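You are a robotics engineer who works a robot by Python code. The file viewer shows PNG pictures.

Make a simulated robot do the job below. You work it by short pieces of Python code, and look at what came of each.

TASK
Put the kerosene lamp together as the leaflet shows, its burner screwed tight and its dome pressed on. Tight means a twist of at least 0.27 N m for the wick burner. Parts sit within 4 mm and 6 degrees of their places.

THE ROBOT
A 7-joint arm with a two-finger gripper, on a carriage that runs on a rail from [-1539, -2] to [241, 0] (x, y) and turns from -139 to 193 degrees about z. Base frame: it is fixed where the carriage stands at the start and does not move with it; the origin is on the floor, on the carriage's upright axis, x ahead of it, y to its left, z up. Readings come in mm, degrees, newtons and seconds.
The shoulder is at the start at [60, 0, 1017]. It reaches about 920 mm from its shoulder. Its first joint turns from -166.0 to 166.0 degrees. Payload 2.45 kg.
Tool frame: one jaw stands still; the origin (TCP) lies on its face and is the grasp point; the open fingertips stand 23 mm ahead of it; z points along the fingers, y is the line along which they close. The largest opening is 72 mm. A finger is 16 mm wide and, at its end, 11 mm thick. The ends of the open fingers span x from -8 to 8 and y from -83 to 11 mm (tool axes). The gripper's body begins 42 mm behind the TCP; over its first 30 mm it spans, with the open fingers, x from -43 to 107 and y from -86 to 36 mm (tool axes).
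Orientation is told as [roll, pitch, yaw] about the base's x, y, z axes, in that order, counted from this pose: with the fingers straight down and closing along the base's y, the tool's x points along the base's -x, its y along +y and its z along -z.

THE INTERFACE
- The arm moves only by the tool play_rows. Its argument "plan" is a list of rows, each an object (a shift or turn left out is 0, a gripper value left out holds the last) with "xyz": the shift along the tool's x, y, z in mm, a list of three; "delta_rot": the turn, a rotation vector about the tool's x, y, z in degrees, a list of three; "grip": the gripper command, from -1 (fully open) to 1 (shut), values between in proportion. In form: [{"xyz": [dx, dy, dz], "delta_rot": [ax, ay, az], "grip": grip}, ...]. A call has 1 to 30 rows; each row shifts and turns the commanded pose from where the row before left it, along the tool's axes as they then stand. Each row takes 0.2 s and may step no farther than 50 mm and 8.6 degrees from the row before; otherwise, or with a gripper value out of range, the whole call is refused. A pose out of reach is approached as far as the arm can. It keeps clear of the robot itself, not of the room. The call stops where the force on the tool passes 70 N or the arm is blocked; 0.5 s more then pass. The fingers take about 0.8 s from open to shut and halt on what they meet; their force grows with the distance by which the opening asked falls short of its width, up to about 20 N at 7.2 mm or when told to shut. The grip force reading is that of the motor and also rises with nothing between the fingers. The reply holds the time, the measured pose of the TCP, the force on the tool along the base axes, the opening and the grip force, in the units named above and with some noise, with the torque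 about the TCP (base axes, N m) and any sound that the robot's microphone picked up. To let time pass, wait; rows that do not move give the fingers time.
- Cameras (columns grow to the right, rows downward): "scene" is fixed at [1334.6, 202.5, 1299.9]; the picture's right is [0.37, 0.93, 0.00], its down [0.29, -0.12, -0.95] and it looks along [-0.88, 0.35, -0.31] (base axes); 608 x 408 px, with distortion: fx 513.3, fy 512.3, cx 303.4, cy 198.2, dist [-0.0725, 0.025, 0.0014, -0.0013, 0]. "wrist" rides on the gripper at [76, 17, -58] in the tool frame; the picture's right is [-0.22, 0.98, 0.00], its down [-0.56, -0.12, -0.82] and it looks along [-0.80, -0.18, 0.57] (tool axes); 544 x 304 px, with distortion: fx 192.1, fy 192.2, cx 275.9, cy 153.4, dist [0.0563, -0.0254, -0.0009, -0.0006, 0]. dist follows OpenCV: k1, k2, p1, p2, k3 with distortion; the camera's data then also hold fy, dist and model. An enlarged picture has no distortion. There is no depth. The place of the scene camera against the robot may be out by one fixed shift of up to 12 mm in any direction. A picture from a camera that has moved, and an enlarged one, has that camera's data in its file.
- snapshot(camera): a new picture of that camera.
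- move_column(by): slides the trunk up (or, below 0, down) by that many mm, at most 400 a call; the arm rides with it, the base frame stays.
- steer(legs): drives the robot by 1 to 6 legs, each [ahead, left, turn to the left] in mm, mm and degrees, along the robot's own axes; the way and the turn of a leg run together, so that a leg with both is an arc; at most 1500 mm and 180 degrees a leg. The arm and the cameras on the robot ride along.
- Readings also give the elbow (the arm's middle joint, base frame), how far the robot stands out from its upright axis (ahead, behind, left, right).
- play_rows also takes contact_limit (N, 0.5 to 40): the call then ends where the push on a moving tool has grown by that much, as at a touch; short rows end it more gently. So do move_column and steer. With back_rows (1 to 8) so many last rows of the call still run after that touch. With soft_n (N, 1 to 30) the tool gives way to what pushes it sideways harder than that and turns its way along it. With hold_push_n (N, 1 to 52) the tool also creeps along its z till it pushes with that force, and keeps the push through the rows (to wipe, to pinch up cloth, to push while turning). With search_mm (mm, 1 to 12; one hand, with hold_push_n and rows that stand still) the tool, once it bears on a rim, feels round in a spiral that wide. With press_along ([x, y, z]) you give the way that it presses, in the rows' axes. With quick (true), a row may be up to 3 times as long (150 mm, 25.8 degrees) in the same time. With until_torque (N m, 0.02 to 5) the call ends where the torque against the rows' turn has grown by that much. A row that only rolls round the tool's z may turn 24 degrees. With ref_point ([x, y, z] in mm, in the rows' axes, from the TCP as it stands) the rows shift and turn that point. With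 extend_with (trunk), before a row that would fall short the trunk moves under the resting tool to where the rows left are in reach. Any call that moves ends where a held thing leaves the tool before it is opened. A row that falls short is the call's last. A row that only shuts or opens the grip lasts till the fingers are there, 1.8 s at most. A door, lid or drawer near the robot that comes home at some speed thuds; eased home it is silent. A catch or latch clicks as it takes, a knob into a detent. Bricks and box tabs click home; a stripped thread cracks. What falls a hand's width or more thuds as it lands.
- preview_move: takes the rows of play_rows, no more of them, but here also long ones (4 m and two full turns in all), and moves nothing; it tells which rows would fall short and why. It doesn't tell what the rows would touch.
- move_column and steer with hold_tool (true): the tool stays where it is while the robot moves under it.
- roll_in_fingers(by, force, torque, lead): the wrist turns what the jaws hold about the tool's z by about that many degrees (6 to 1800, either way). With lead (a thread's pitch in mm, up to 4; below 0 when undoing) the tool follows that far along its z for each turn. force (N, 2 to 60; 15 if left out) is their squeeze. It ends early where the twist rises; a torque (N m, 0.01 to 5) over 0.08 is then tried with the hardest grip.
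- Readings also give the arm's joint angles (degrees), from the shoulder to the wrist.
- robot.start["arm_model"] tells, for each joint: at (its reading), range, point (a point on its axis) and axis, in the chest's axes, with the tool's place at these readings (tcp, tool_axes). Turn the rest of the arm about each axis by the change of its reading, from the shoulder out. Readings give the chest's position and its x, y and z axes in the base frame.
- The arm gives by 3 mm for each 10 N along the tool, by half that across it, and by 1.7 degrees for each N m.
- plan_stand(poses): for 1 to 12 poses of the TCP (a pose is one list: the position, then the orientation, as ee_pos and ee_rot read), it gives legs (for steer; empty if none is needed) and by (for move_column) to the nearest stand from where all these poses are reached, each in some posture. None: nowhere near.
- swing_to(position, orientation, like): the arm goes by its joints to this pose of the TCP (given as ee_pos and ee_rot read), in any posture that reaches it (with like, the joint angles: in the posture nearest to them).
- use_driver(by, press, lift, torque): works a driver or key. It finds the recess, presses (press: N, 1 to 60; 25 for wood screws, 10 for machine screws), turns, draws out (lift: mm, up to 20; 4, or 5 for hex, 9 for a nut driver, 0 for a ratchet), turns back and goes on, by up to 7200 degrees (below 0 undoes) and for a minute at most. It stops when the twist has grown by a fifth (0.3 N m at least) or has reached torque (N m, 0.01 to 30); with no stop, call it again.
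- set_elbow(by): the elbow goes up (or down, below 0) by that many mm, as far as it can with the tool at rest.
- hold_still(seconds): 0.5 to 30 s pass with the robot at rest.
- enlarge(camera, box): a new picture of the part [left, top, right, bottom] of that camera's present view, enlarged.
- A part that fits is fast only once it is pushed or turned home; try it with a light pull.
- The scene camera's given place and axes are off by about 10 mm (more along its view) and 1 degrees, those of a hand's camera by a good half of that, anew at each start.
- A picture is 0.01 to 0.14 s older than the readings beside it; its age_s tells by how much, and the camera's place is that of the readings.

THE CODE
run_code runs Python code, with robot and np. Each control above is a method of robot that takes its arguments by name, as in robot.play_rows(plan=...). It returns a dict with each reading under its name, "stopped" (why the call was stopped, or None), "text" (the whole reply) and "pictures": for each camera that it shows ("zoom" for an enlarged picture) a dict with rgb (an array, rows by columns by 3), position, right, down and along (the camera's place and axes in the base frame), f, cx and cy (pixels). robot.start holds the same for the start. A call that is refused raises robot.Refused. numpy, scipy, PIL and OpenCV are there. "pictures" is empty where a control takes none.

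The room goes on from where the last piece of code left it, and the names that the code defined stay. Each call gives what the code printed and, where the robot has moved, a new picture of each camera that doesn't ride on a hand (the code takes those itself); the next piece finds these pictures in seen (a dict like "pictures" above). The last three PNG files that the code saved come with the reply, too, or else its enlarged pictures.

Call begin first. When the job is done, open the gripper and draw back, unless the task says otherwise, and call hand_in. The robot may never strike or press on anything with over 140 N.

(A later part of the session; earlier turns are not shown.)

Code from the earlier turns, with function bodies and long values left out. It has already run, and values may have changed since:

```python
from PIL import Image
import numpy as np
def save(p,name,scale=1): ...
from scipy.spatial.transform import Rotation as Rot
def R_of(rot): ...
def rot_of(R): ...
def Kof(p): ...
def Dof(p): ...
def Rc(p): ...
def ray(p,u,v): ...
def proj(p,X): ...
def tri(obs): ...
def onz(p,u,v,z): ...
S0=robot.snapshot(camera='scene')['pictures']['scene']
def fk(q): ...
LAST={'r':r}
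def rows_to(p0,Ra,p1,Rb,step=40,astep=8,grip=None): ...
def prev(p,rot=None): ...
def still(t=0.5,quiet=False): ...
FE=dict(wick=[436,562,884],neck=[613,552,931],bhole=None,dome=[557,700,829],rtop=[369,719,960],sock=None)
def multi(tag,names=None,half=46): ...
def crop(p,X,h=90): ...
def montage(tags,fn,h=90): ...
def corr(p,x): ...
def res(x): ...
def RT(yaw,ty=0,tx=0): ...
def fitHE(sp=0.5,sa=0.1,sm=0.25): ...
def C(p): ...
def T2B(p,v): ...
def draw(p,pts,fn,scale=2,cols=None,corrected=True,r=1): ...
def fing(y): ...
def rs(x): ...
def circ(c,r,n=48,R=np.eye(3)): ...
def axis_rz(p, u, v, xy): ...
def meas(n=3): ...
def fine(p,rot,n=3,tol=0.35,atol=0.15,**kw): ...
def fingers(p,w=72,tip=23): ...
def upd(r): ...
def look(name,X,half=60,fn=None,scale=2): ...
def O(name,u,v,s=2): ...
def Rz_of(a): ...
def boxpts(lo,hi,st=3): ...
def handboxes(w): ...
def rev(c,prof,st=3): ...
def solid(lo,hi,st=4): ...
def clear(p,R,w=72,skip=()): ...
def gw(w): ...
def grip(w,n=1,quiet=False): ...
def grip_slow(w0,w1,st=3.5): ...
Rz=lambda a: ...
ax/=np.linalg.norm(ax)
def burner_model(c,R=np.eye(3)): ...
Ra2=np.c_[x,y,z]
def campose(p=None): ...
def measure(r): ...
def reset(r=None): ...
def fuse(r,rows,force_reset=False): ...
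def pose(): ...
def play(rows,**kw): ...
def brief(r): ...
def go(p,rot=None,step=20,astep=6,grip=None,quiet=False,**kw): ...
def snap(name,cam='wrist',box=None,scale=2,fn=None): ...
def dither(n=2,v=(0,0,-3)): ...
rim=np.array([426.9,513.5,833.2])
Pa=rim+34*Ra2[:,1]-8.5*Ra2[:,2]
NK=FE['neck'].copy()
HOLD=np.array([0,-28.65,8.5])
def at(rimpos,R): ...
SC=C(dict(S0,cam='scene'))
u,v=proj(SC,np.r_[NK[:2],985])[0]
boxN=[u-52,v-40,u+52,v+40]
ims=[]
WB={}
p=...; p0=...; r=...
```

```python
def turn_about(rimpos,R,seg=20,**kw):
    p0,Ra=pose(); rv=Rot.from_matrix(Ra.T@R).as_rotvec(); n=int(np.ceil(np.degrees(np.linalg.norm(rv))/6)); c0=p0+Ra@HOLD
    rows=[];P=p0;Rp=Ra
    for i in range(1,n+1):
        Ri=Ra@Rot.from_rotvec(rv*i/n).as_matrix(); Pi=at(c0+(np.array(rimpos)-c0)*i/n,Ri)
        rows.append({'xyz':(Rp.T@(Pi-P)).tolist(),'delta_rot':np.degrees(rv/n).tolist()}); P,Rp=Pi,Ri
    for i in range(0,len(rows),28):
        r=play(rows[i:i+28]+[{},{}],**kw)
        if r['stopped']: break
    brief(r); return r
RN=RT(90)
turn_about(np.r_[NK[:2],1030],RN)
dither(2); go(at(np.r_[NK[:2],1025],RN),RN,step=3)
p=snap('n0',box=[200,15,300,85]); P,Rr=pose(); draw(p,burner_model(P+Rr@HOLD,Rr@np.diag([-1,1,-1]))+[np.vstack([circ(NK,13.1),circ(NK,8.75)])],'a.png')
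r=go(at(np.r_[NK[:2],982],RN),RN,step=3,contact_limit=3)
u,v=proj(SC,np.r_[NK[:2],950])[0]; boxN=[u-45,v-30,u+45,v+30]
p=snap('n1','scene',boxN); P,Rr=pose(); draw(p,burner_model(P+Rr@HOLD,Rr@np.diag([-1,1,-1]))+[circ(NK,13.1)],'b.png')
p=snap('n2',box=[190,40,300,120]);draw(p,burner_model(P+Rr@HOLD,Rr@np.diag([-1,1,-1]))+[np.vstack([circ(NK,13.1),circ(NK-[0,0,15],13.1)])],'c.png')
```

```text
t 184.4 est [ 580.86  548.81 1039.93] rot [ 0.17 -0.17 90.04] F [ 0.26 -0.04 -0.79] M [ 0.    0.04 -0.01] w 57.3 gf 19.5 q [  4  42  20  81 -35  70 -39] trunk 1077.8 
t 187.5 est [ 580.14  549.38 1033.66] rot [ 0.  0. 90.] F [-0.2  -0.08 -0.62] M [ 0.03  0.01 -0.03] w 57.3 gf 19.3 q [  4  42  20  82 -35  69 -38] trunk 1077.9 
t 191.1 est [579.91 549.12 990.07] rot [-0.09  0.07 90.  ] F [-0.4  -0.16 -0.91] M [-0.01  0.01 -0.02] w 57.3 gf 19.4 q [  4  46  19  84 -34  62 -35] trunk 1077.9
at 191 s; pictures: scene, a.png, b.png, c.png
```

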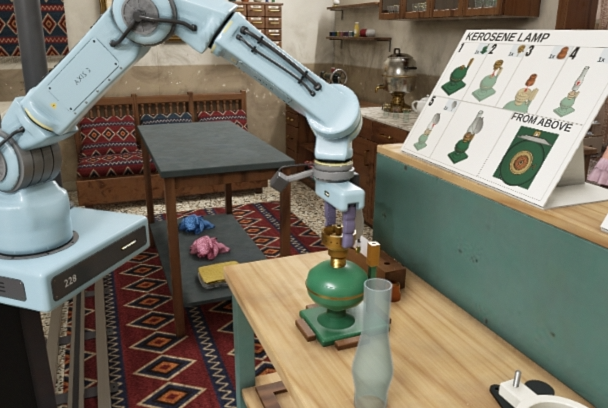

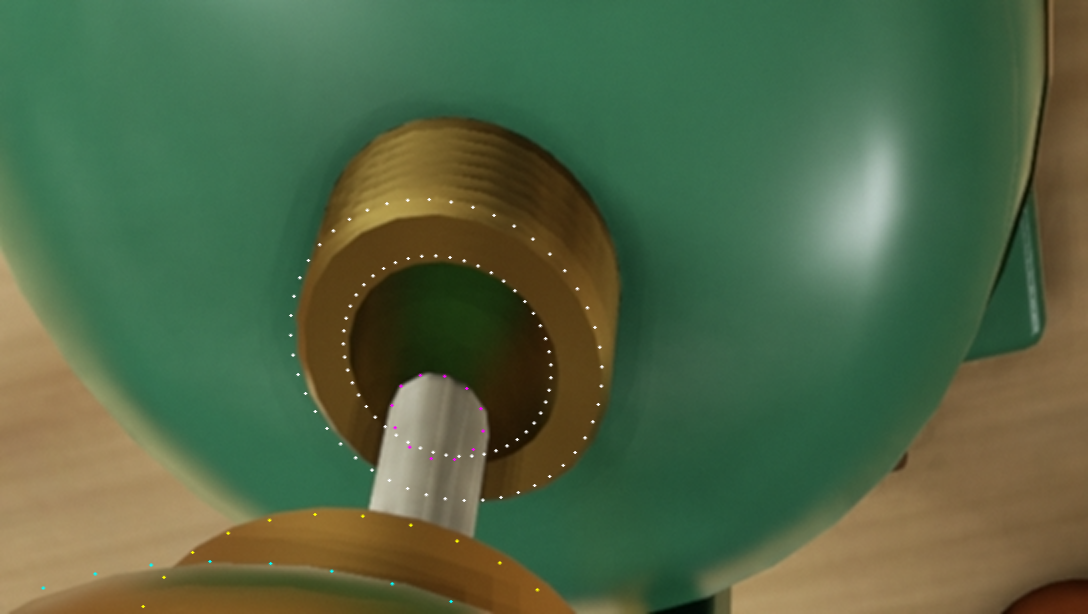

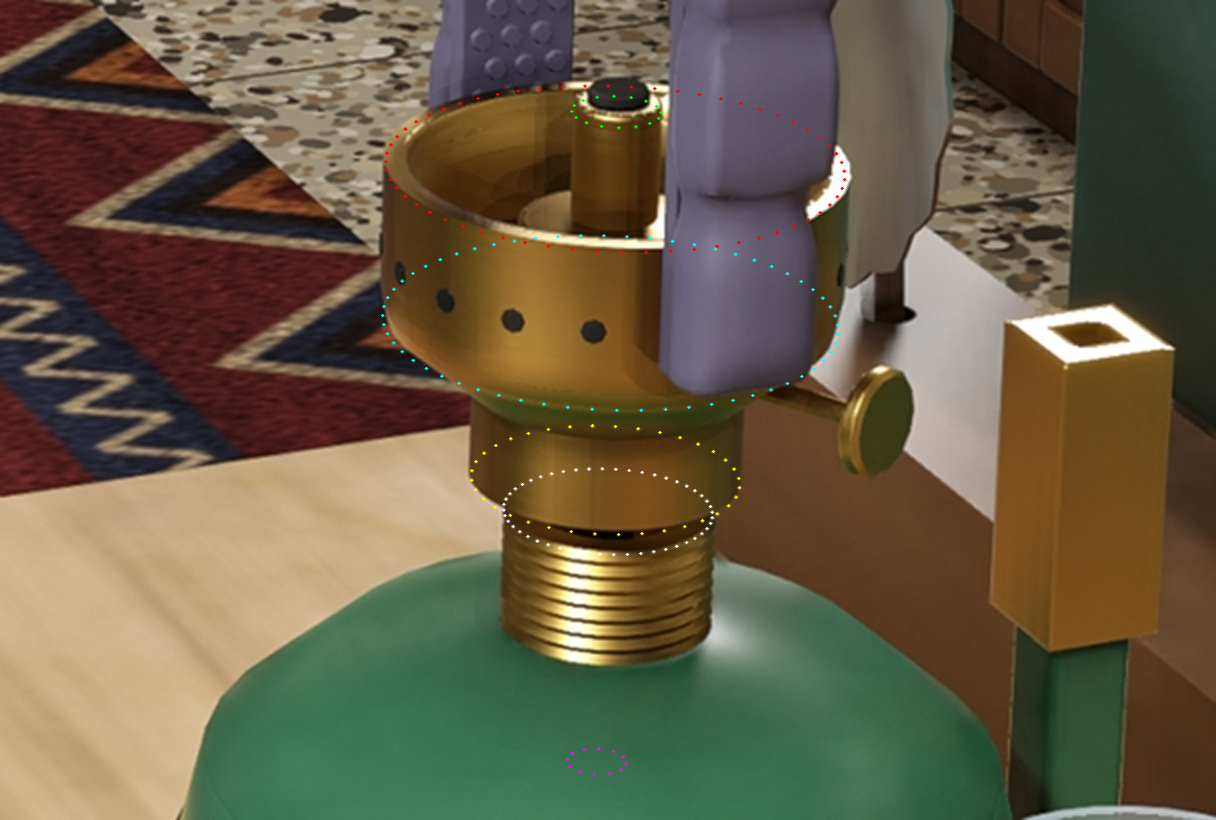

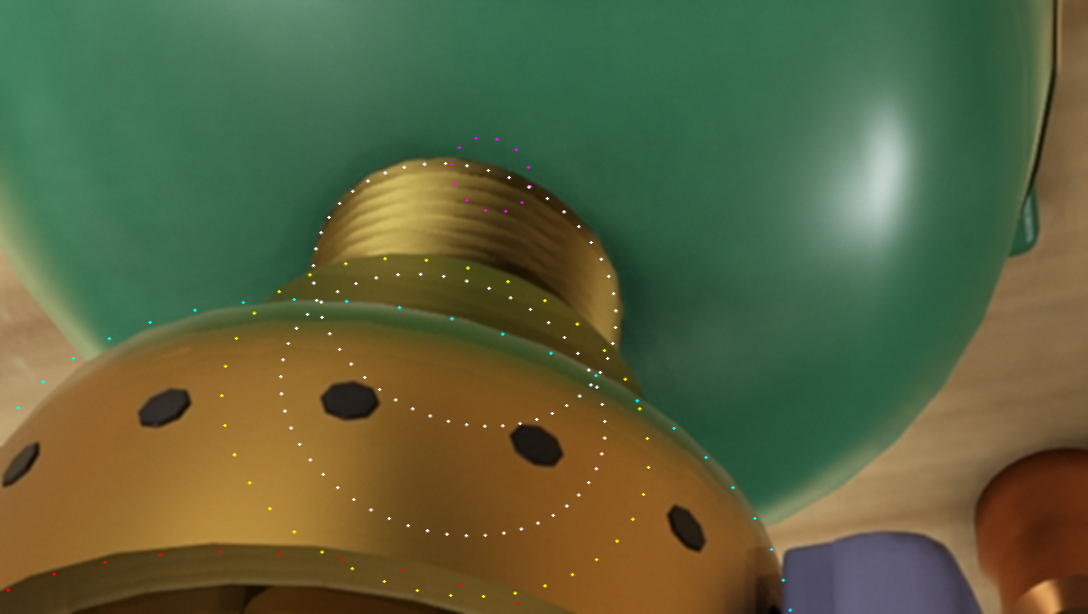

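```python
r=go(at(np.r_[NK[:2],964],RN),RN,step=0.7,contact_limit=3)
still(0.5)
p=snap('n1','scene',boxN); P,Rr=pose(); print('rim',P+Rr@HOLD); draw(p,burner_model(P+Rr@HOLD,Rr@np.diag([-1,1,-1]))+[circ(NK,13.1)],'b.png')
```

```text
>> 194.7 ["stopped in row 15: the force on the tool changed by as much as was asked; the commanded pose now lies on the row's line, as far along as the tool got"]
t 194.7 est [580.3  549.47 980.86] rot [-0.07  0.09 89.87] F [ 1.2 -0.1  0.9] M [-0.02  0.05  0.  ] w 57.3 gf 20.4 q [  4  46  19  84 -34  61 -35] trunk 1077.8 STOP
t 195.2 est [580.3  549.47 980.86] rot [-0.07  0.09 89.87] F [ 1.54 -0.04  0.07] M [-0.03  0.09  0.  ] w 57.3 gf 19.2 q [  4  46  19  84 -34  61 -35] trunk 1077.9 
rim [608.96 549.39 972.39]
at 195 s; pictures: scene, b.png
```

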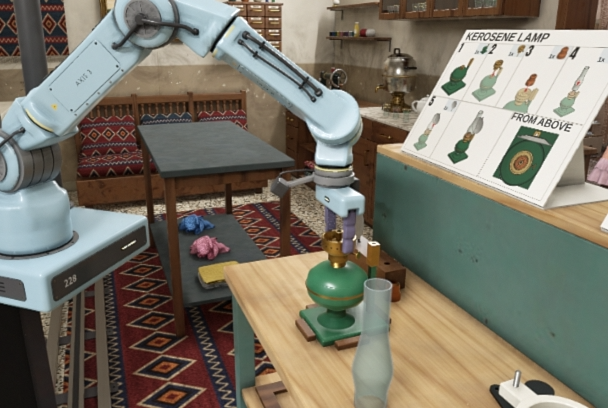

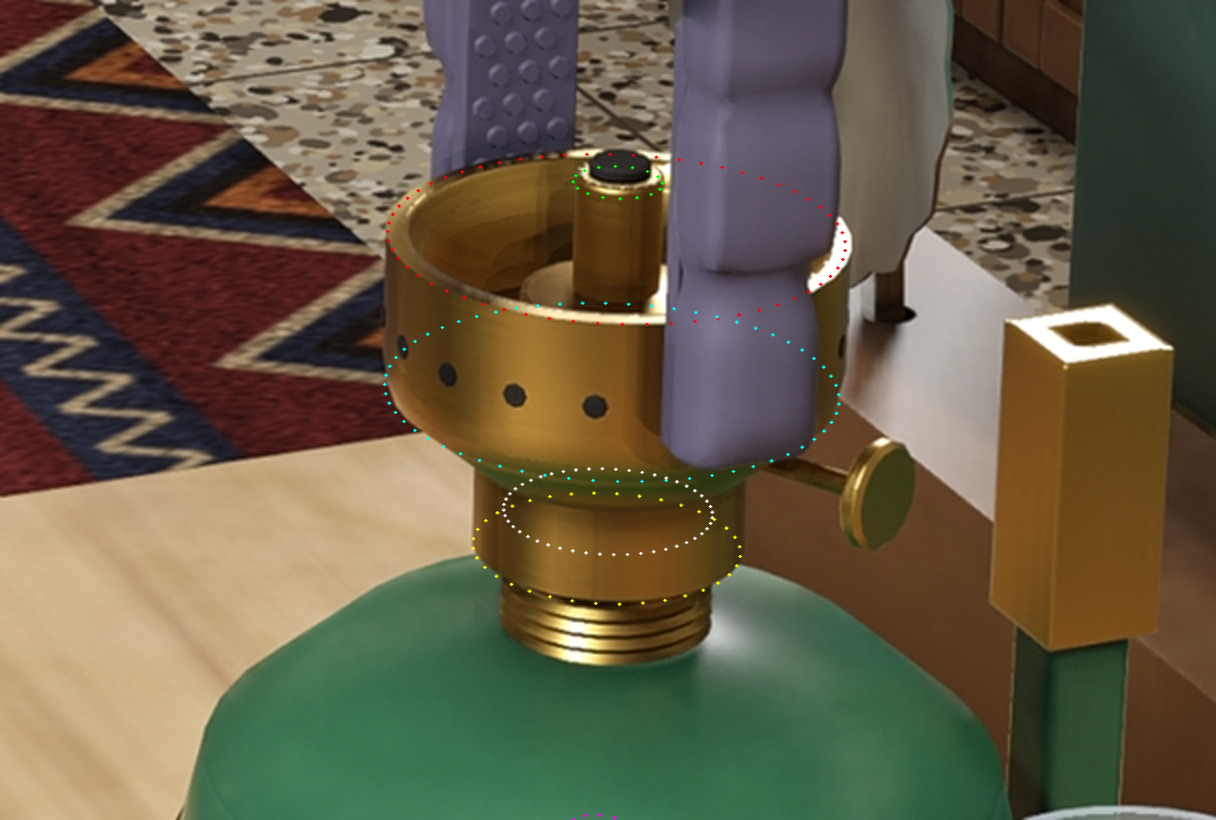

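```python
def axis_torque(r):
    P,R=pose(); F=np.array(r.get('mean force',r['ft_force'])); return r['moment'][2]+np.cross((P-(P+R@np.array([0,-r['grip_width']/2,0])))/1000,F)[2]
for k in range(3):
    r=play([{'delta_rot':[0,0,5]}]*10+[{},{}],ref_point=[0,-28.65,0],hold_push_n=4,until_torque=0.2)
    brief(r); P,Rr=pose(); print('   rim',P+Rr@HOLD,'Taxis',axis_torque(r))
    if r['stopped']: break
p=snap('n1','scene',boxN); draw(p,burner_model(P+Rr@HOLD,Rr@np.diag([-1,1,-1]))+[circ(NK,13.1)],'b.png')
```

```text
t 200.2 est [589.74 571.15 980.83] rot [-0.28 -0.13 40.33] F [ 3.78 -0.15  3.42] M [-0.02 -0.03  0.06] w 57.3 gf 19.2 q [ -4  48   7  78 -24  64   6] trunk 1077.8 
   rim [608.32 549.29 972.47] Taxis -0.019778437726647738
t 203.2 est [614.03 578.34 979.66] rot [-0.16 -0.12 -9.88] F [2.86 0.26 2.33] M [-0.04 -0.03  0.15] w 57.3 gf 19.2 q [-10  51  -6  72 -13  68  46] trunk 1077.9 
   rim [609.13 550.09 971.24] Taxis 0.07055306492827998
t 205.8 est [633.78 563.4  980.37] rot [ -0.15  -0.18 -59.93] F [3.31 1.01 2.95] M [0.02 0.   0.08] w 57.3 gf 19.5 q [-14  52 -19  72  -2  69  85] trunk 1077.9 
   rim [608.99 549.01 971.95] Taxis 0.05751954434393625
at 206 s; pictures: scene, b.png
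```

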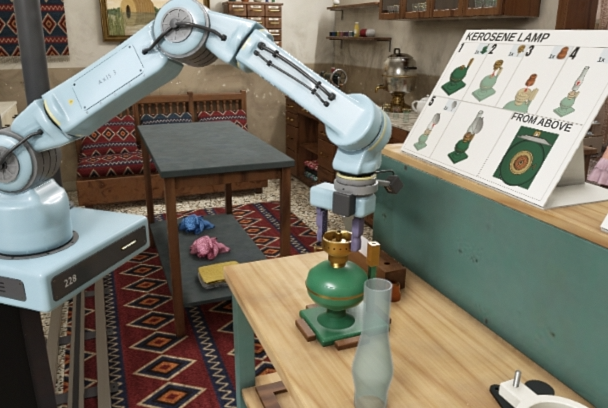

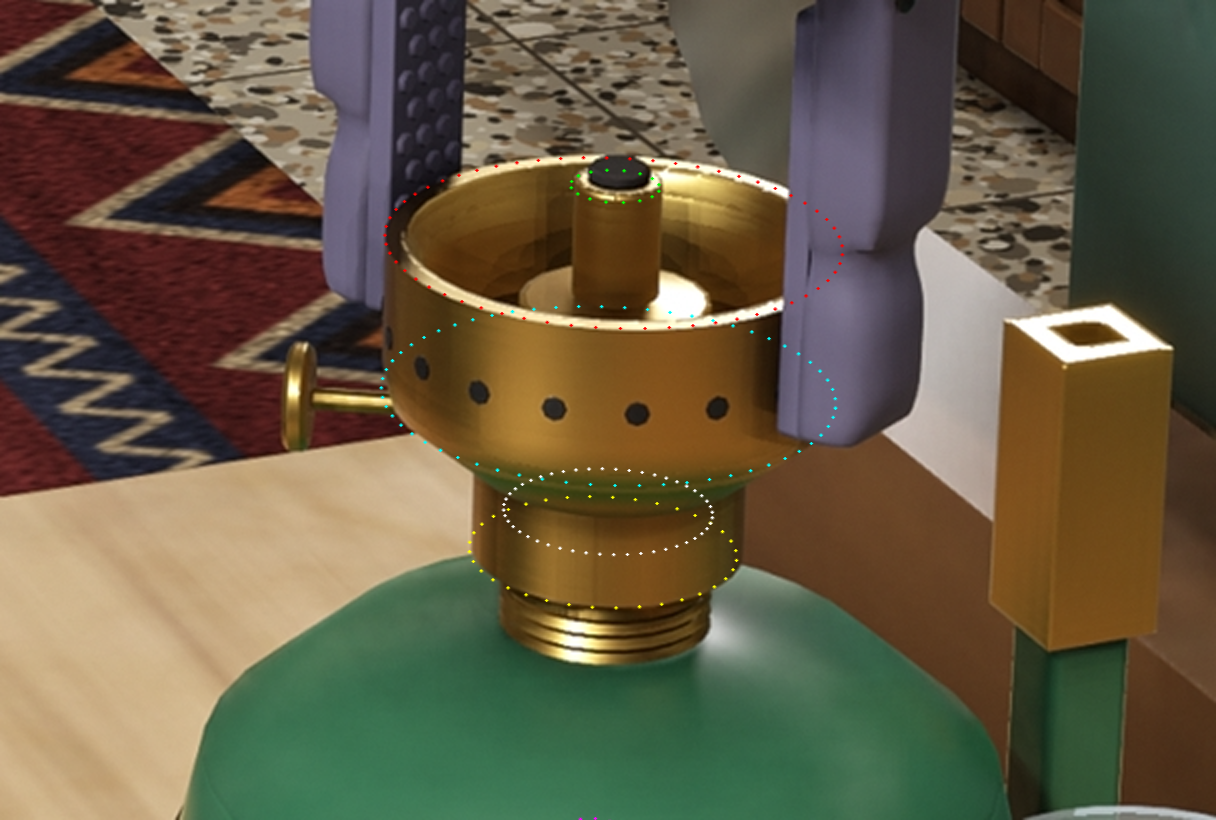

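```python
grip_slow(50,67); P,Rr=pose()
rimz=971.6; NC=np.array([609.4,549.5])
HOLD=np.array([0,-33.5,11.5])
go(at(np.r_[NC,rimz],RT(-60)),RT(-60),step=1.5)
turn_about(np.r_[NC,rimz],RT(80))
HOLD=np.array([0,-28.9,11.5])
go(at(np.r_[NC,rimz],RT(80)),RT(80),step=1.5)
grip_slow(67,46); grip(0,2)
r=upd(robot.roll_in_fingers(by=360,force=15,lead=2,torque=0.33)); reset(); brief(r)
p=snap('n1','scene',boxN); P,Rr=pose(); draw(p,burner_model(np.r_[NC,rimz],np.eye(3))+[circ(NK,13.1)],'b.png')
```

```text
t 207.8 est [633.78 563.4  980.37] rot [ -0.15  -0.18 -59.93] F [0.36 0.27 0.18] M [0.01 0.03 0.  ] w 67.0 gf 0.1 q [-14  52 -19  72  -2  69  85] trunk 1077.9 
t 209.3 est [638.41 566.77 982.28] rot [  0.   0. -60.] F [ 0.04  0.19 -0.28] M [ 0.03  0.02 -0.02] w 67.0 gf 0.1 q [-14  52 -19  71  -2  69  85] trunk 1077.9 
t 214.6 est [576.46 554.93 981.49] rot [-0.09 -0.22 80.01] F [-0.33  0.37  0.38] M [-0.01 -0.01 -0.02] w 67.0 gf 0.1 q [  0  46  15  84 -30  60 -27] trunk 1077.8 
t 215.9 est [580.32 554.63 982.85] rot [ 0.  0. 80.] F [0.24 0.29 0.04] M [ 0.01 -0.07  0.  ] w 67.0 gf 0.0 q [  0  46  14  83 -30  62 -28] trunk 1077.9 
t 217.7 est [580.32 554.63 982.85] rot [ 0.  0. 80.] F [ 1.62 -0.37 -0.24] M [0.   0.03 0.04] w 56.4 gf 19.2 q [  0  46  14  83 -30  62 -28] trunk 1077.9 
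t 218.3 est [580.32 554.63 982.85] rot [ 0.  0. 80.] F [ 2.93 -0.09  0.13] M [-0.01  0.05 -0.01] w 56.4 gf 19.2 q [  0  46  14  83 -30  62 -28] trunk 1077.9 
  >> 241.7 ['fingers rolled: 78.0', 'strokes: 2', 'stopped: the grip shut on nothing']
t 241.7 est [580.82 576.07 981.08] rot [-0.14  0.45 -2.51] F [-0.8   0.55 -0.14] M [ 0.04 -0.02  0.04] w 0.0 gf 15.9 q [-13  48  -7  77 -11  65  40] trunk 1077.9 STOP
at 242 s; pictures: scene, b.png
```

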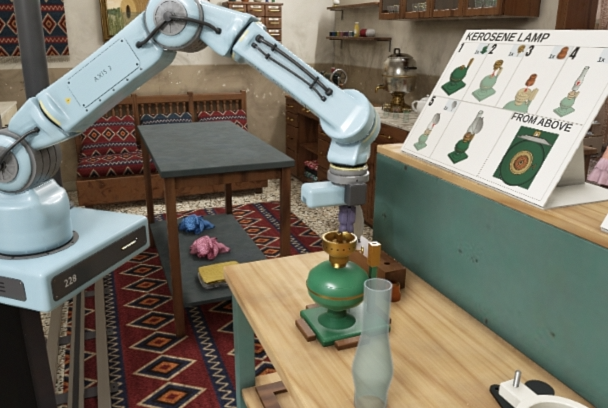

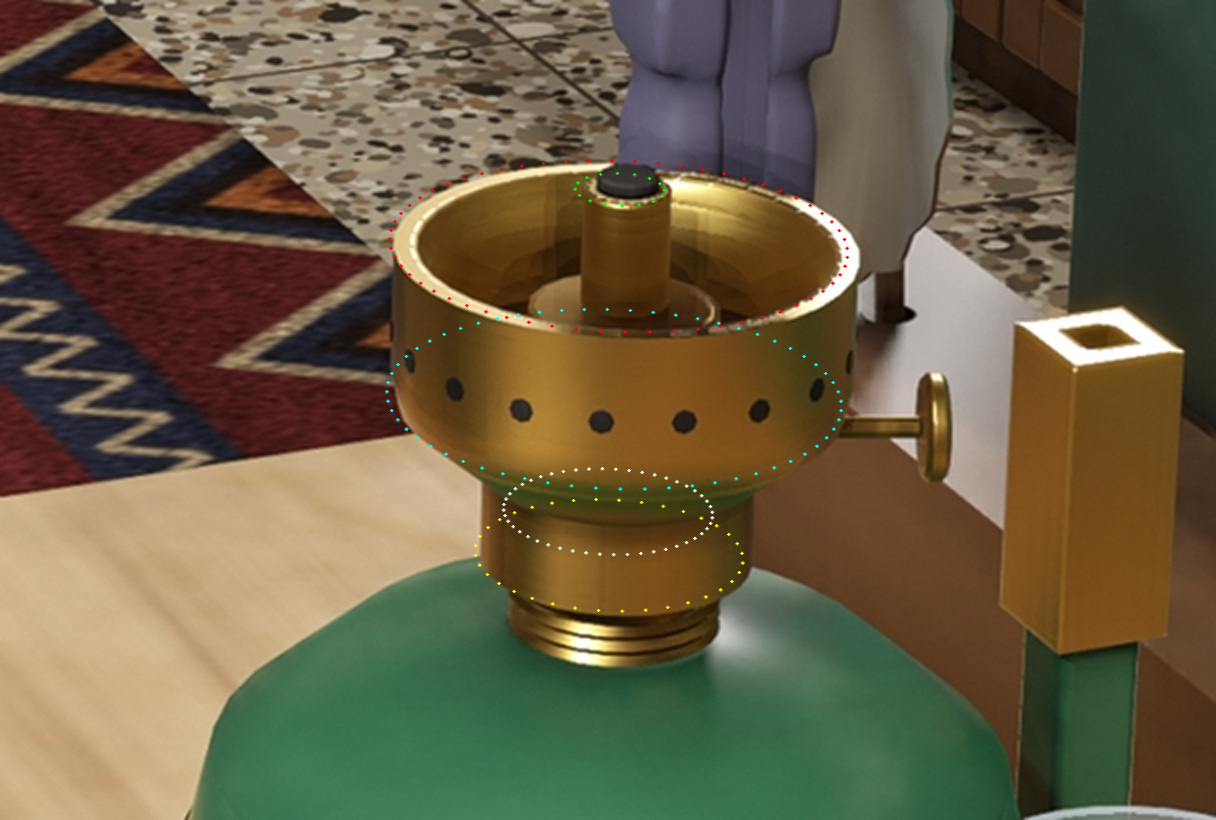

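```python
print(r['text'])
p=snap('x0',fn='a.png')
p=snap('x1','scene',[285,215,405,355],fn='b.png')
```

```text
clock: 241.7
ee_pos: [582.1, 577.3, 981.7]
ee_rot: [-0.2, 0.4, -2.5]
ft_force: [-0.3, 0.6, 0.4]
mean force: [-0.8, 0.55, -0.14]
moment: [0.04, -0.02, 0.04]
grip_width: 0.0
gripper_force: 15.9
joint angles: [-12.9, 48.3, -6.7, 77.4, -11.1, 64.6, 40.5]
elbow: [426.9, 339.0, 1320.7]
trunk travel left (down, up): [-560.0, 30.0]
robot x, y, heading: [239.6, -1.1, 50.5]
stands out: [719.0, 1351.0, 1616.0, 242.0]
chest position: [238.6, 0.9, 1077.9]
chest axes: [[0.6316, 0.7753, 0.0], [-0.7753, 0.6316, 0.0], [0.0, 0.0, 1.0]]
fingers rolled: 78.0
strokes: 2
stopped: the grip shut on nothing
at 242 s; pictures: a.png, b.png
```

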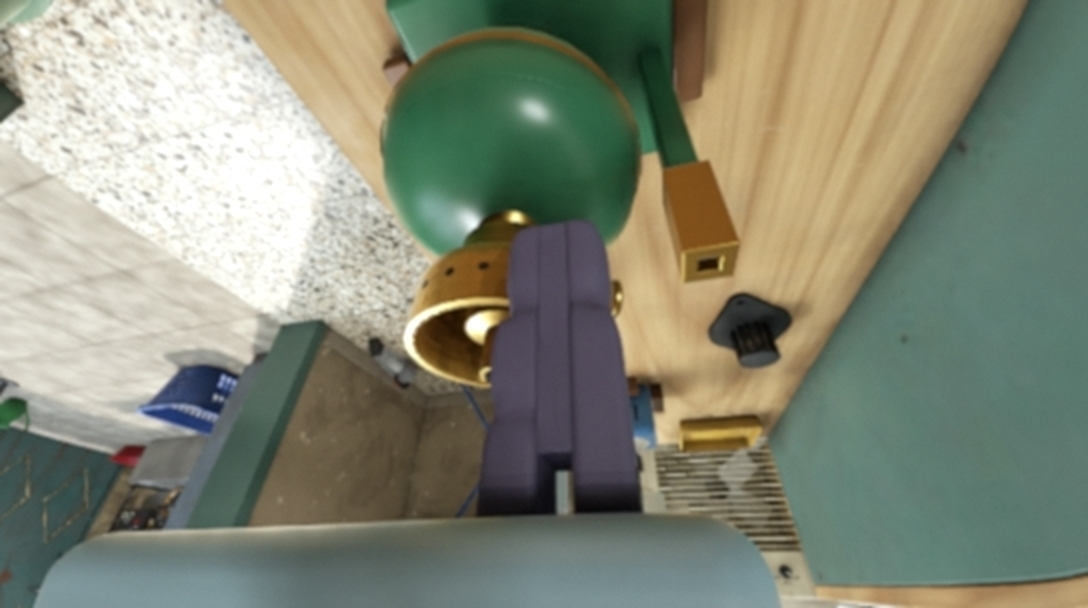

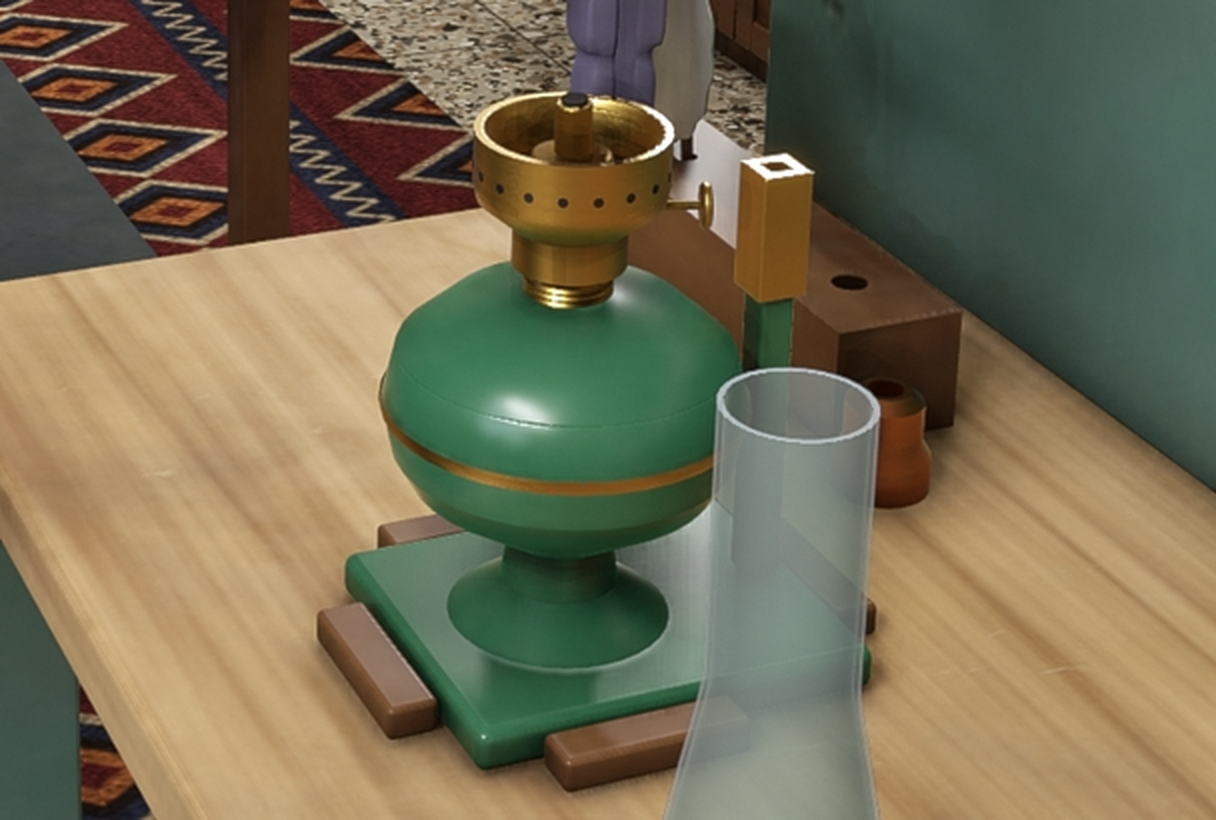

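```python
P,Rr=pose()
go(P+[-4,3,0],step=1.5,contact_limit=4)
go(P+[-4,3,60],step=6,contact_limit=4)
grip(72,2)
TOPG=np.array([610.5,550.5,980.])
OBSB=[]
def tops(tag,poses,X,half=30):
    ims=[]
    for i,(pp,R) in enumerate(poses):
        go(pp,R,quiet=True); dither(1); p=look(f'{tag}{i}',X,half); im=draw(p,[[X]],None,scale=1); ims.append(im)
    return ims
ims=tops('y',[([580,575,1030],RT(0)),([565,530,1030],RT(80)),([600,510,1030],RT(150))],TOPG,45)
u,v=proj(SC,TOPG)[0]; p=snap('y3','scene',[u-45,v-30,u+45,v+30]); ims.append(draw(p,[[TOPG]],None,scale=1)[50:50+ims[0].shape[0],32:576])
print([i.shape for i in ims])
h=min(i.shape[0] for i in ims)
Image.fromarray(np.vstack([np.hstack([ims[0][:h],ims[1][:h]]),np.hstack([ims[2][:h],ims[3][:h]])])).save('a.png'); brief(LAST['r'])
```

```text
t 243.1 est [577.02 578.49 981.32] rot [-0.14  0.45 -2.51] F [ 0.02  0.07 -0.07] M [ 0.04 -0.05 -0.03] w 0.0 gf 15.6 q [-13  48  -7  78 -11  64  41] trunk 1077.9 
t 246.1 est [ 576.99  579.23 1042.46] rot [-0.14  0.43 -2.51] F [-0.52  0.31  0.06] M [ 0.01  0.02 -0.03] w 0.0 gf 15.8 q [-14  44  -8  74 -14  74  38] trunk 1077.8 
t 247.2 est [ 576.99  579.23 1042.46] rot [-0.14  0.43 -2.51] F [ 0.09  0.15 -0.04] M [0.01 0.   0.01] w 71.8 gf 0.0 q [-14  44  -8  74 -14  74  38] trunk 1077.9 
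[(307, 544, 3), (307, 544, 3), (307, 544, 3), (307, 544, 3)]
t 257.5 est [ 600.3   510.36 1029.88] rot [ -0.1   -0.07 150.09] F [0.  0.3 0.7] M [ 0.01 -0.02  0.  ] w 71.8 gf 0.0 q [ 13  41  28  88 -40  66 -96] trunk 1077.8
at 258 s; pictures: scene, a.png
```

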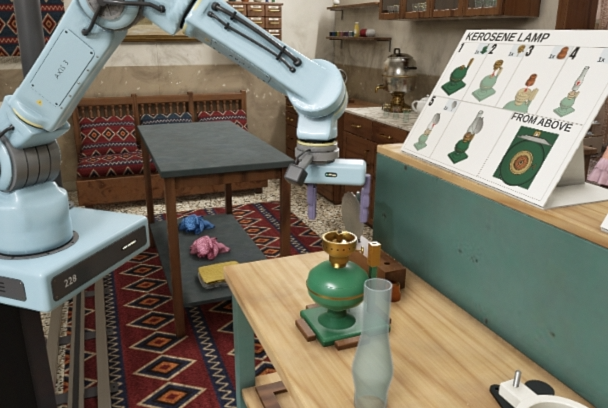

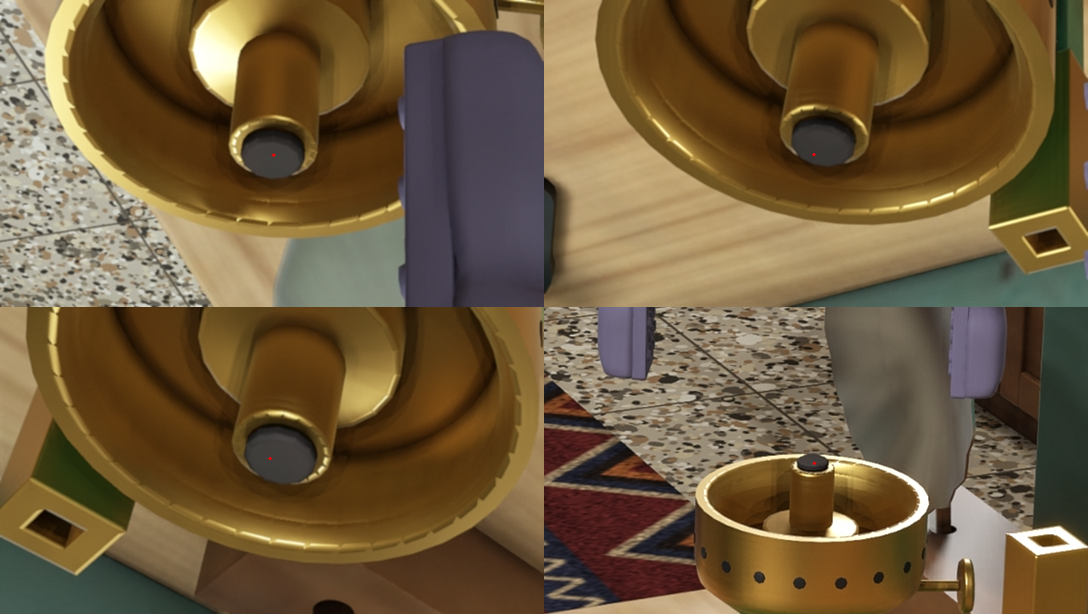

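```python
X,e=tri([O('y0',273,158,1),O('y1',278,145,1),O('y2',280,151,1)]); print(X,np.array(e))
X,e=tri([O('y0',273,158,1),O('y1',278,145,1),O('y2',280,151,1),O('y3',300,204,1)]); print(X,np.array(e))
NC=X[:2].copy(); rimz=X[2]-9
def regrip(yaw,rimz,ov=13.5):
    global HOLD
    HOLD=np.array([0,-34,23.5-ov]); P,Rr=pose()
    r=go(at(np.r_[NC,rimz],Rr),Rr,step=3,contact_limit=5,quiet=True)
    if r['stopped']: brief(r); return r
    y0=rot_of(Rr)[2]
    d=(yaw-y0)%360 if (yaw-y0)%360<350 else 0
    n=int(np.ceil(d/140))
    for i in range(1,n+1):
        r=turn_about(np.r_[NC,rimz],RT(y0+d*i/n))
        if r['stopped']: return r
    HOLD=np.array([0,-28.9,23.5-ov])
    go(at(np.r_[NC,rimz],RT(yaw)),RT(yaw),step=1.5,quiet=True)
    r=upd(robot.play_rows(plan=[{'grip':gw(w)} for w in (64,60.5,57,53.5,50,46)]+[{'grip':1},{},{},{}])); brief(r); return r
def stroke(deg,rate=5,tq=0.15,lead=2.0):
    tot=0
    while tot<deg-1e-6:
        n=int(min(18,round((deg-tot)/rate)))
        P,Ra=pose()
        r=play([{'xyz':[0,0,lead*rate/360],'delta_rot':[0,0,rate]}]*n+[{},{},{}],ref_point=[0,-28.65,0],until_torque=tq)
        tot+=n*rate; brief(r); P,Rr=pose(); print('   rim',P+Rr@HOLD,'Taxis %.3f'%axis_torque(r))
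        if r['stopped']: break
    return r
HOLD=np.array([0,-34,10.])
go(at(np.r_[NC,rimz+25],RT(165)),RT(165),step=8)
r=regrip(165,rimz)
if not r['stopped']: r=stroke(90)
p=snap('n1','scene',boxN); P,Rr=pose(); draw(p,burner_model(np.r_[NC,rimz],np.eye(3)),'b.png')
```

```text
[609.73 550.18 979.84] [1.11 0.84 0.34]
[609.68 550.23 979.99] [1.04 0.92 0.44 0.31]
t 258.8 est [ 601.    516.95 1006.64] rot [ -0.01  -0.04 164.83] F [ 0.36  0.38 -0.53] M [-0.02 -0.02 -0.02] w 71.8 gf 0.0 q [  14   44   30   87  -43   65 -108] trunk 1077.9 
t 262.0 est [600.88 517.38 980.99] rot [  0.   0. 165.] F [-0.18 -0.06  0.09] M [-0.01  0.   -0.01] w 71.8 gf 0.1 q [  13   46   29   88  -43   62 -106] trunk 1077.9 
t 266.1 est [602.47 522.16 980.93] rot [  0.   0. 165.] F [0.02 0.47 0.29] M [-0.02 -0.01  0.01] w 57.2 gf 19.3 q [  13   47   29   87  -44   62 -106] trunk 1077.9 
t 270.8 est [582.54 556.77 979.62] rot [ 0.1   0.15 74.91] F [-0.36 -1.84 -1.27] M [-0.07  0.06 -0.01] w 56.7 gf 19.5 q [ -2  46  10  82 -26  61 -26] trunk 1078.3 
   rim [610.42 549.22 969.57] Taxis 0.043
at 271 s; pictures: scene, b.png
```

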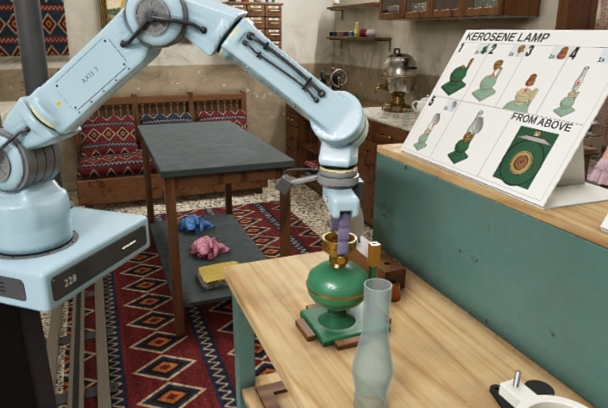

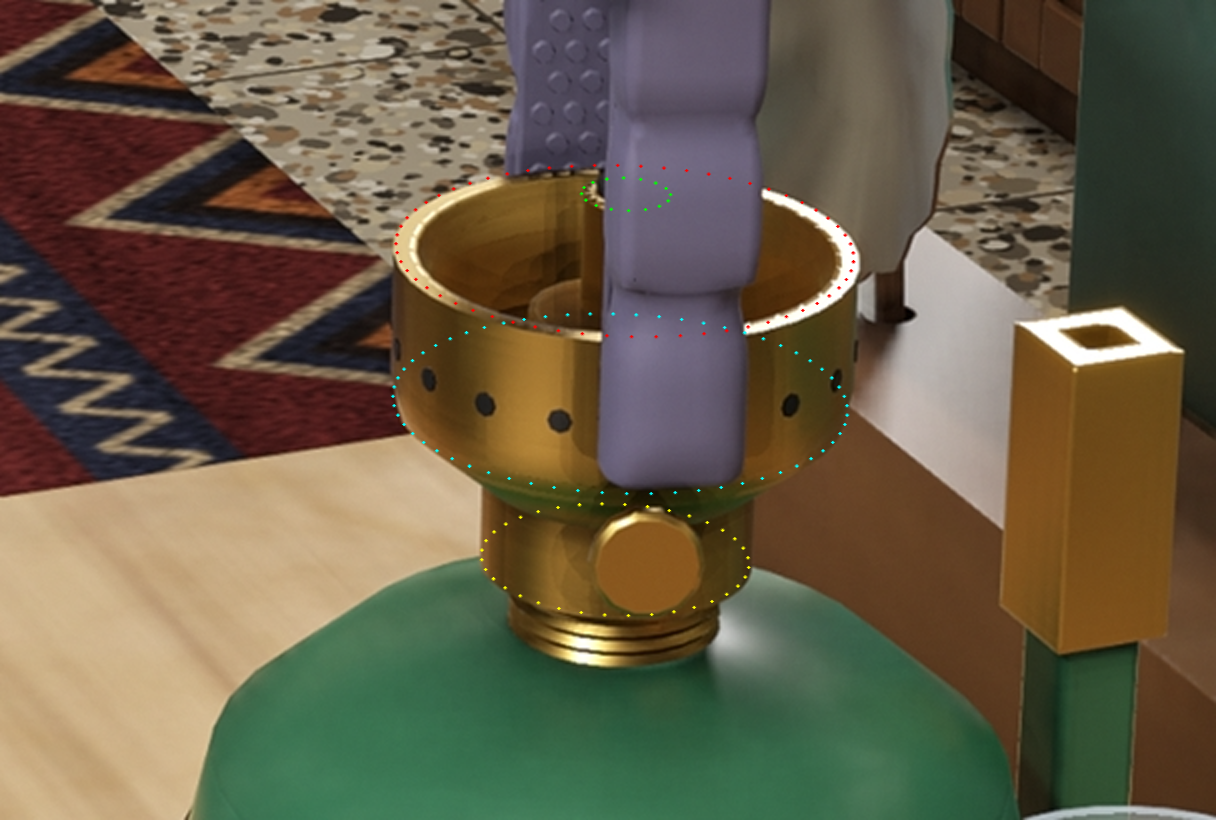

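```python
r=stroke(180,lead=2.2)
p=snap('n1','scene',boxN); P,Rr=pose(); draw(p,burner_model(np.r_[NC,rimz],np.eye(3)),'b.png')
```

```text
t 275.1 est [617.69 577.55 979.46] rot [  0.03   0.16 -15.09] F [-3.22  0.38 -1.31] M [ 0.06  0.07 -0.05] w 56.7 gf 18.7 q [-13  52 -13  72  -7  68  46] trunk 1078.3 
   rim [610.14 549.66 969.45] Taxis 0.041
t 280.2 est [637.65 542.86 979.07] rot [   0.13   -0.21 -104.96] F [-3.37 -0.05 -0.02] M [0.02 0.01 0.08] w 56.7 gf 19.3 q [-22  54 -36  77  13  71 117] trunk 1075.6 
   rim [609.74 550.28 969.01] Taxis 0.054
at 280 s; pictures: scene, b.png
```

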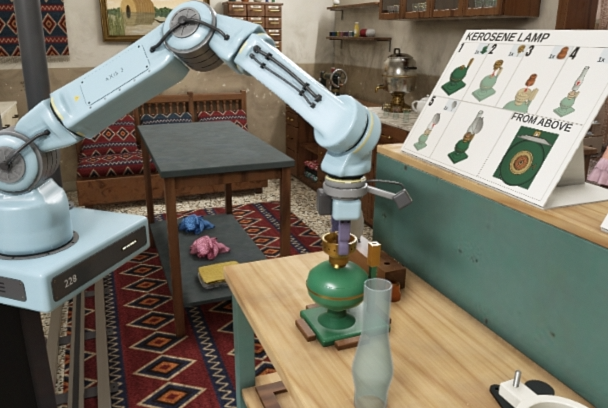

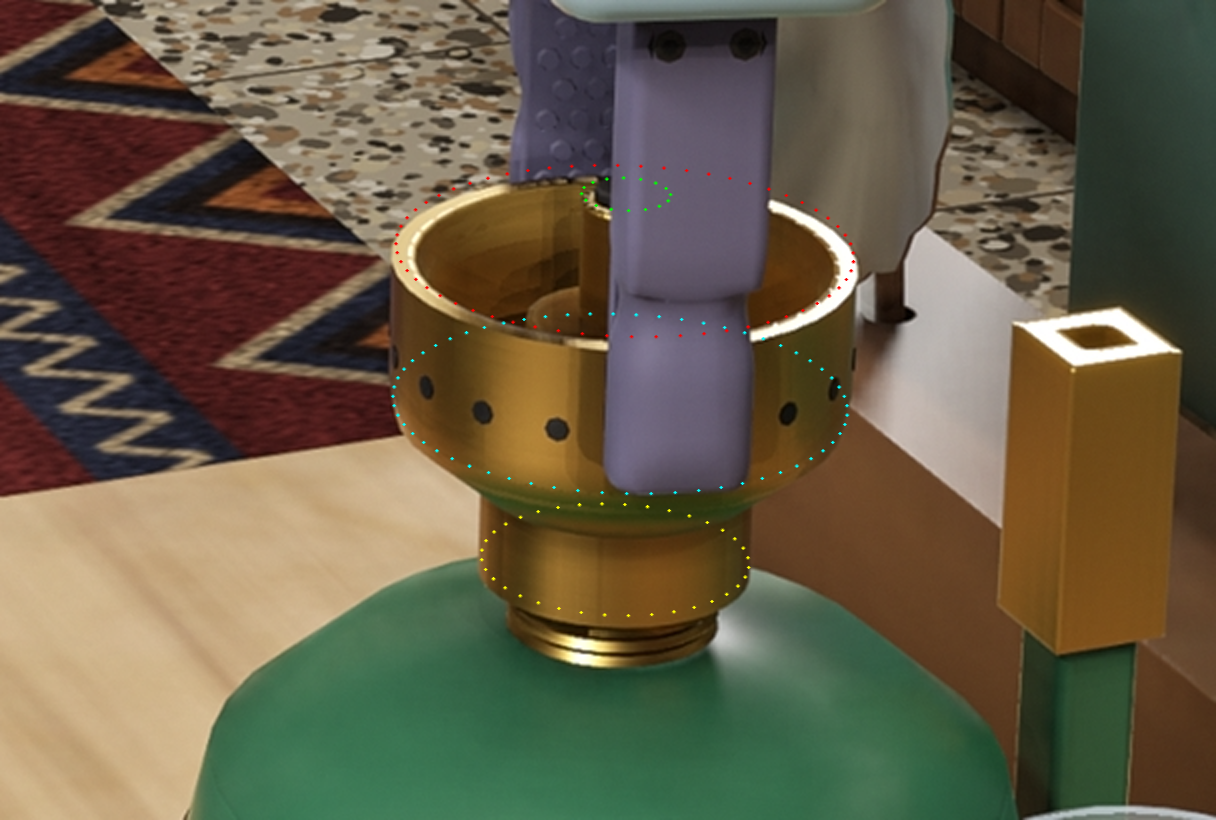

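```python
def release(w=68):
    r=upd(robot.play_rows(plan=[{'grip':gw(x)} for x in (52,56,60,64,w)]+[{},{}]))
release(); rimz=969.3; NC=np.array([609.5,550.1])
r=regrip(165,rimz)
if not r['stopped']: r=stroke(270,lead=2.1)
p=snap('n1','scene',boxN); P,Rr=pose(); draw(p,burner_model(np.r_[NC,rimz],np.eye(3)),'b.png')
```

```text
t 288.2 est [592.83 578.49 980.67] rot [-0.03 -0.29 29.85] F [ 0.19 -0.28 -0.22] M [-0.01  0.02  0.01] w 68.1 gf 0.1 q [ -9  49  -2  76 -16  65  11] trunk 1075.6 
t 293.3 est [598.95 517.86 978.45] rot [ -0.03  -0.07 165.43] F [ 0.46 -0.08  0.01] M [ 0.   -0.03  0.01] w 68.1 gf 0.0 q [  14   47   31   88  -45   61 -105] trunk 1075.6 
t 297.4 est [602.44 521.91 978.8 ] rot [ -0.04  -0.04 164.92] F [-1.19 -1.9  -0.15] M [ 0.04 -0.03 -0.01] w 56.8 gf 19.5 q [  14   48   31   87  -45   63 -105] trunk 1075.6 
t 302.1 est [582.74 558.44 977.83] rot [ 0.29  0.1  74.78] F [-0.75 -2.62  0.32] M [ 0.01  0.01 -0.02] w 56.8 gf 19.2 q [ -2  47  10  82 -26  61 -26] trunk 1075.6 
   rim [610.57 550.85 967.68] Taxis 0.057
t 306.4 est [617.92 578.01 977.59] rot [  0.21   0.42 -15.15] F [-2.03 -1.53 -0.01] M [-0.01  0.02 -0.02] w 56.8 gf 19.6 q [-13  52 -13  72  -6  68  46] trunk 1075.6 
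   rim [610.31 550.17 967.48] Taxis 0.024
t 312.8 est [637.63 542.75 976.69] rot [   0.12   -0.01 -105.03] F [-0.96 -0.56 -0.01] M [ 0.07 -0.08  0.02] w 56.8 gf 19.0 q [-22  53 -36  77  13  70 118] trunk 1075.5 
   rim [609.74 550.24 966.63] Taxis -0.002
at 313 s; pictures: scene, b.png
```

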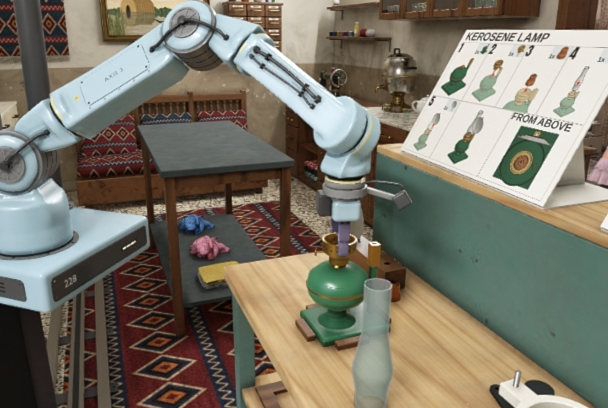

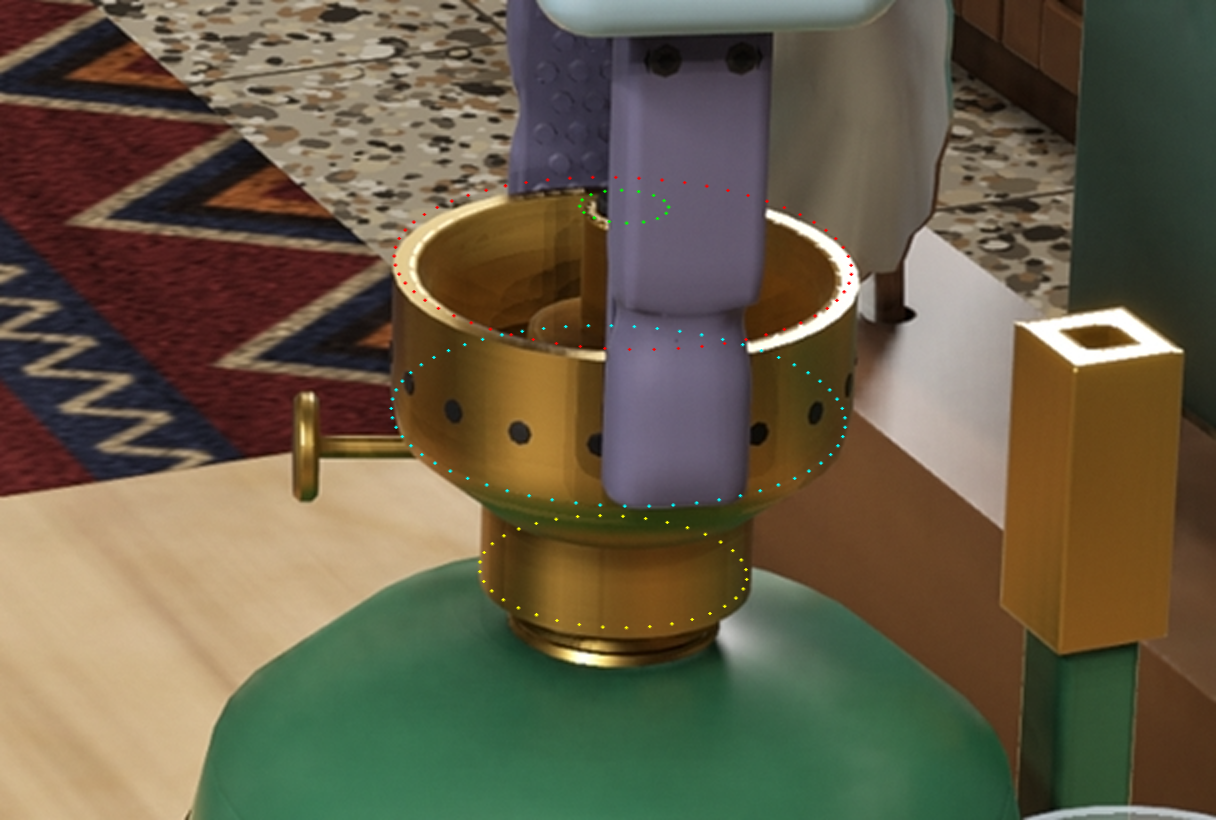

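```python
release(); rimz=967.8; NC=np.array([609.4,549.9])
r=regrip(165,rimz)
if not r['stopped']: r=stroke(270,rate=3,lead=2.0,tq=0.16)
p=snap('n1','scene',boxN); P,Rr=pose(); draw(p,burner_model(np.r_[NC,rimz],np.eye(3)),'b.png')
```

```text
!! pose off prediction by [ 1.41 -1.07  2.09]
t 321.1 est [591.88 579.68 978.27] rot [-0.06  0.36 30.  ] F [ 0.12  0.05 -0.04] M [ 0.01 -0.01 -0.02] w 68.0 gf 0.0 q [ -9  50  -1  75 -17  66  11] trunk 1075.6 
t 326.2 est [599.86 517.91 978.19] rot [  0.14   0.11 164.67] F [ 0.25  0.04 -0.2 ] M [-0.01  0.04 -0.02] w 68.0 gf 0.1 q [  13   47   29   88  -44   61 -105] trunk 1075.6 
t 330.3 est [602.05 521.86 977.92] rot [  0.06   0.06 165.02] F [0.86 2.2  0.13] M [ 0.01  0.04 -0.01] w 57.0 gf 19.4 q [  13   47   30   88  -43   61 -106] trunk 1075.6 
t 336.6 est [583.2  539.5  978.12] rot [ -0.38  -0.19 111.18] F [0.05 1.05 0.36] M [-0.02  0.01  0.08] w 57.0 gf 19.1 q [  4  46  19  86 -34  59 -56] trunk 1075.6 
   rim [610.19 550.   968.31] Taxis 0.053
t 342.5 est [585.94 565.18 978.1 ] rot [-0.09 -0.29 57.37] F [2.95 2.69 0.35] M [-0.01 -0.03  0.2 ] w 57.0 gf 18.6 q [ -5  47   6  80 -22  62 -11] trunk 1075.6 
   rim [610.32 549.63 968.14] Taxis 0.090
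t 346.8 est [608.46 578.1  977.52] rot [-0.04 -0.1   3.48] F [0.49 1.69 0.42] M [0.03 0.   0.01] w 57.0 gf 19.1 q [-11  50  -8  73 -11  66  32] trunk 1075.6 
   rim [610.23 549.25 967.54] Taxis -0.007
  >> 350.0 ['stopped in row 14: the torque grew by the amount asked; the commanded pose is now the measured one']
t 350.0 est [626.08 574.03 977.28] rot [ -0.04   0.14 -34.03] F [ 0.  -1.3  0. ] M [ 0.01  0.01 -0.2 ] w 57.0 gf 19.0 q [-15  52 -18  72  -3  69  61] trunk 1075.6 STOP
   rim [609.88 550.09 967.3 ] Taxis -0.221
at 350 s; pictures: scene, b.png
```

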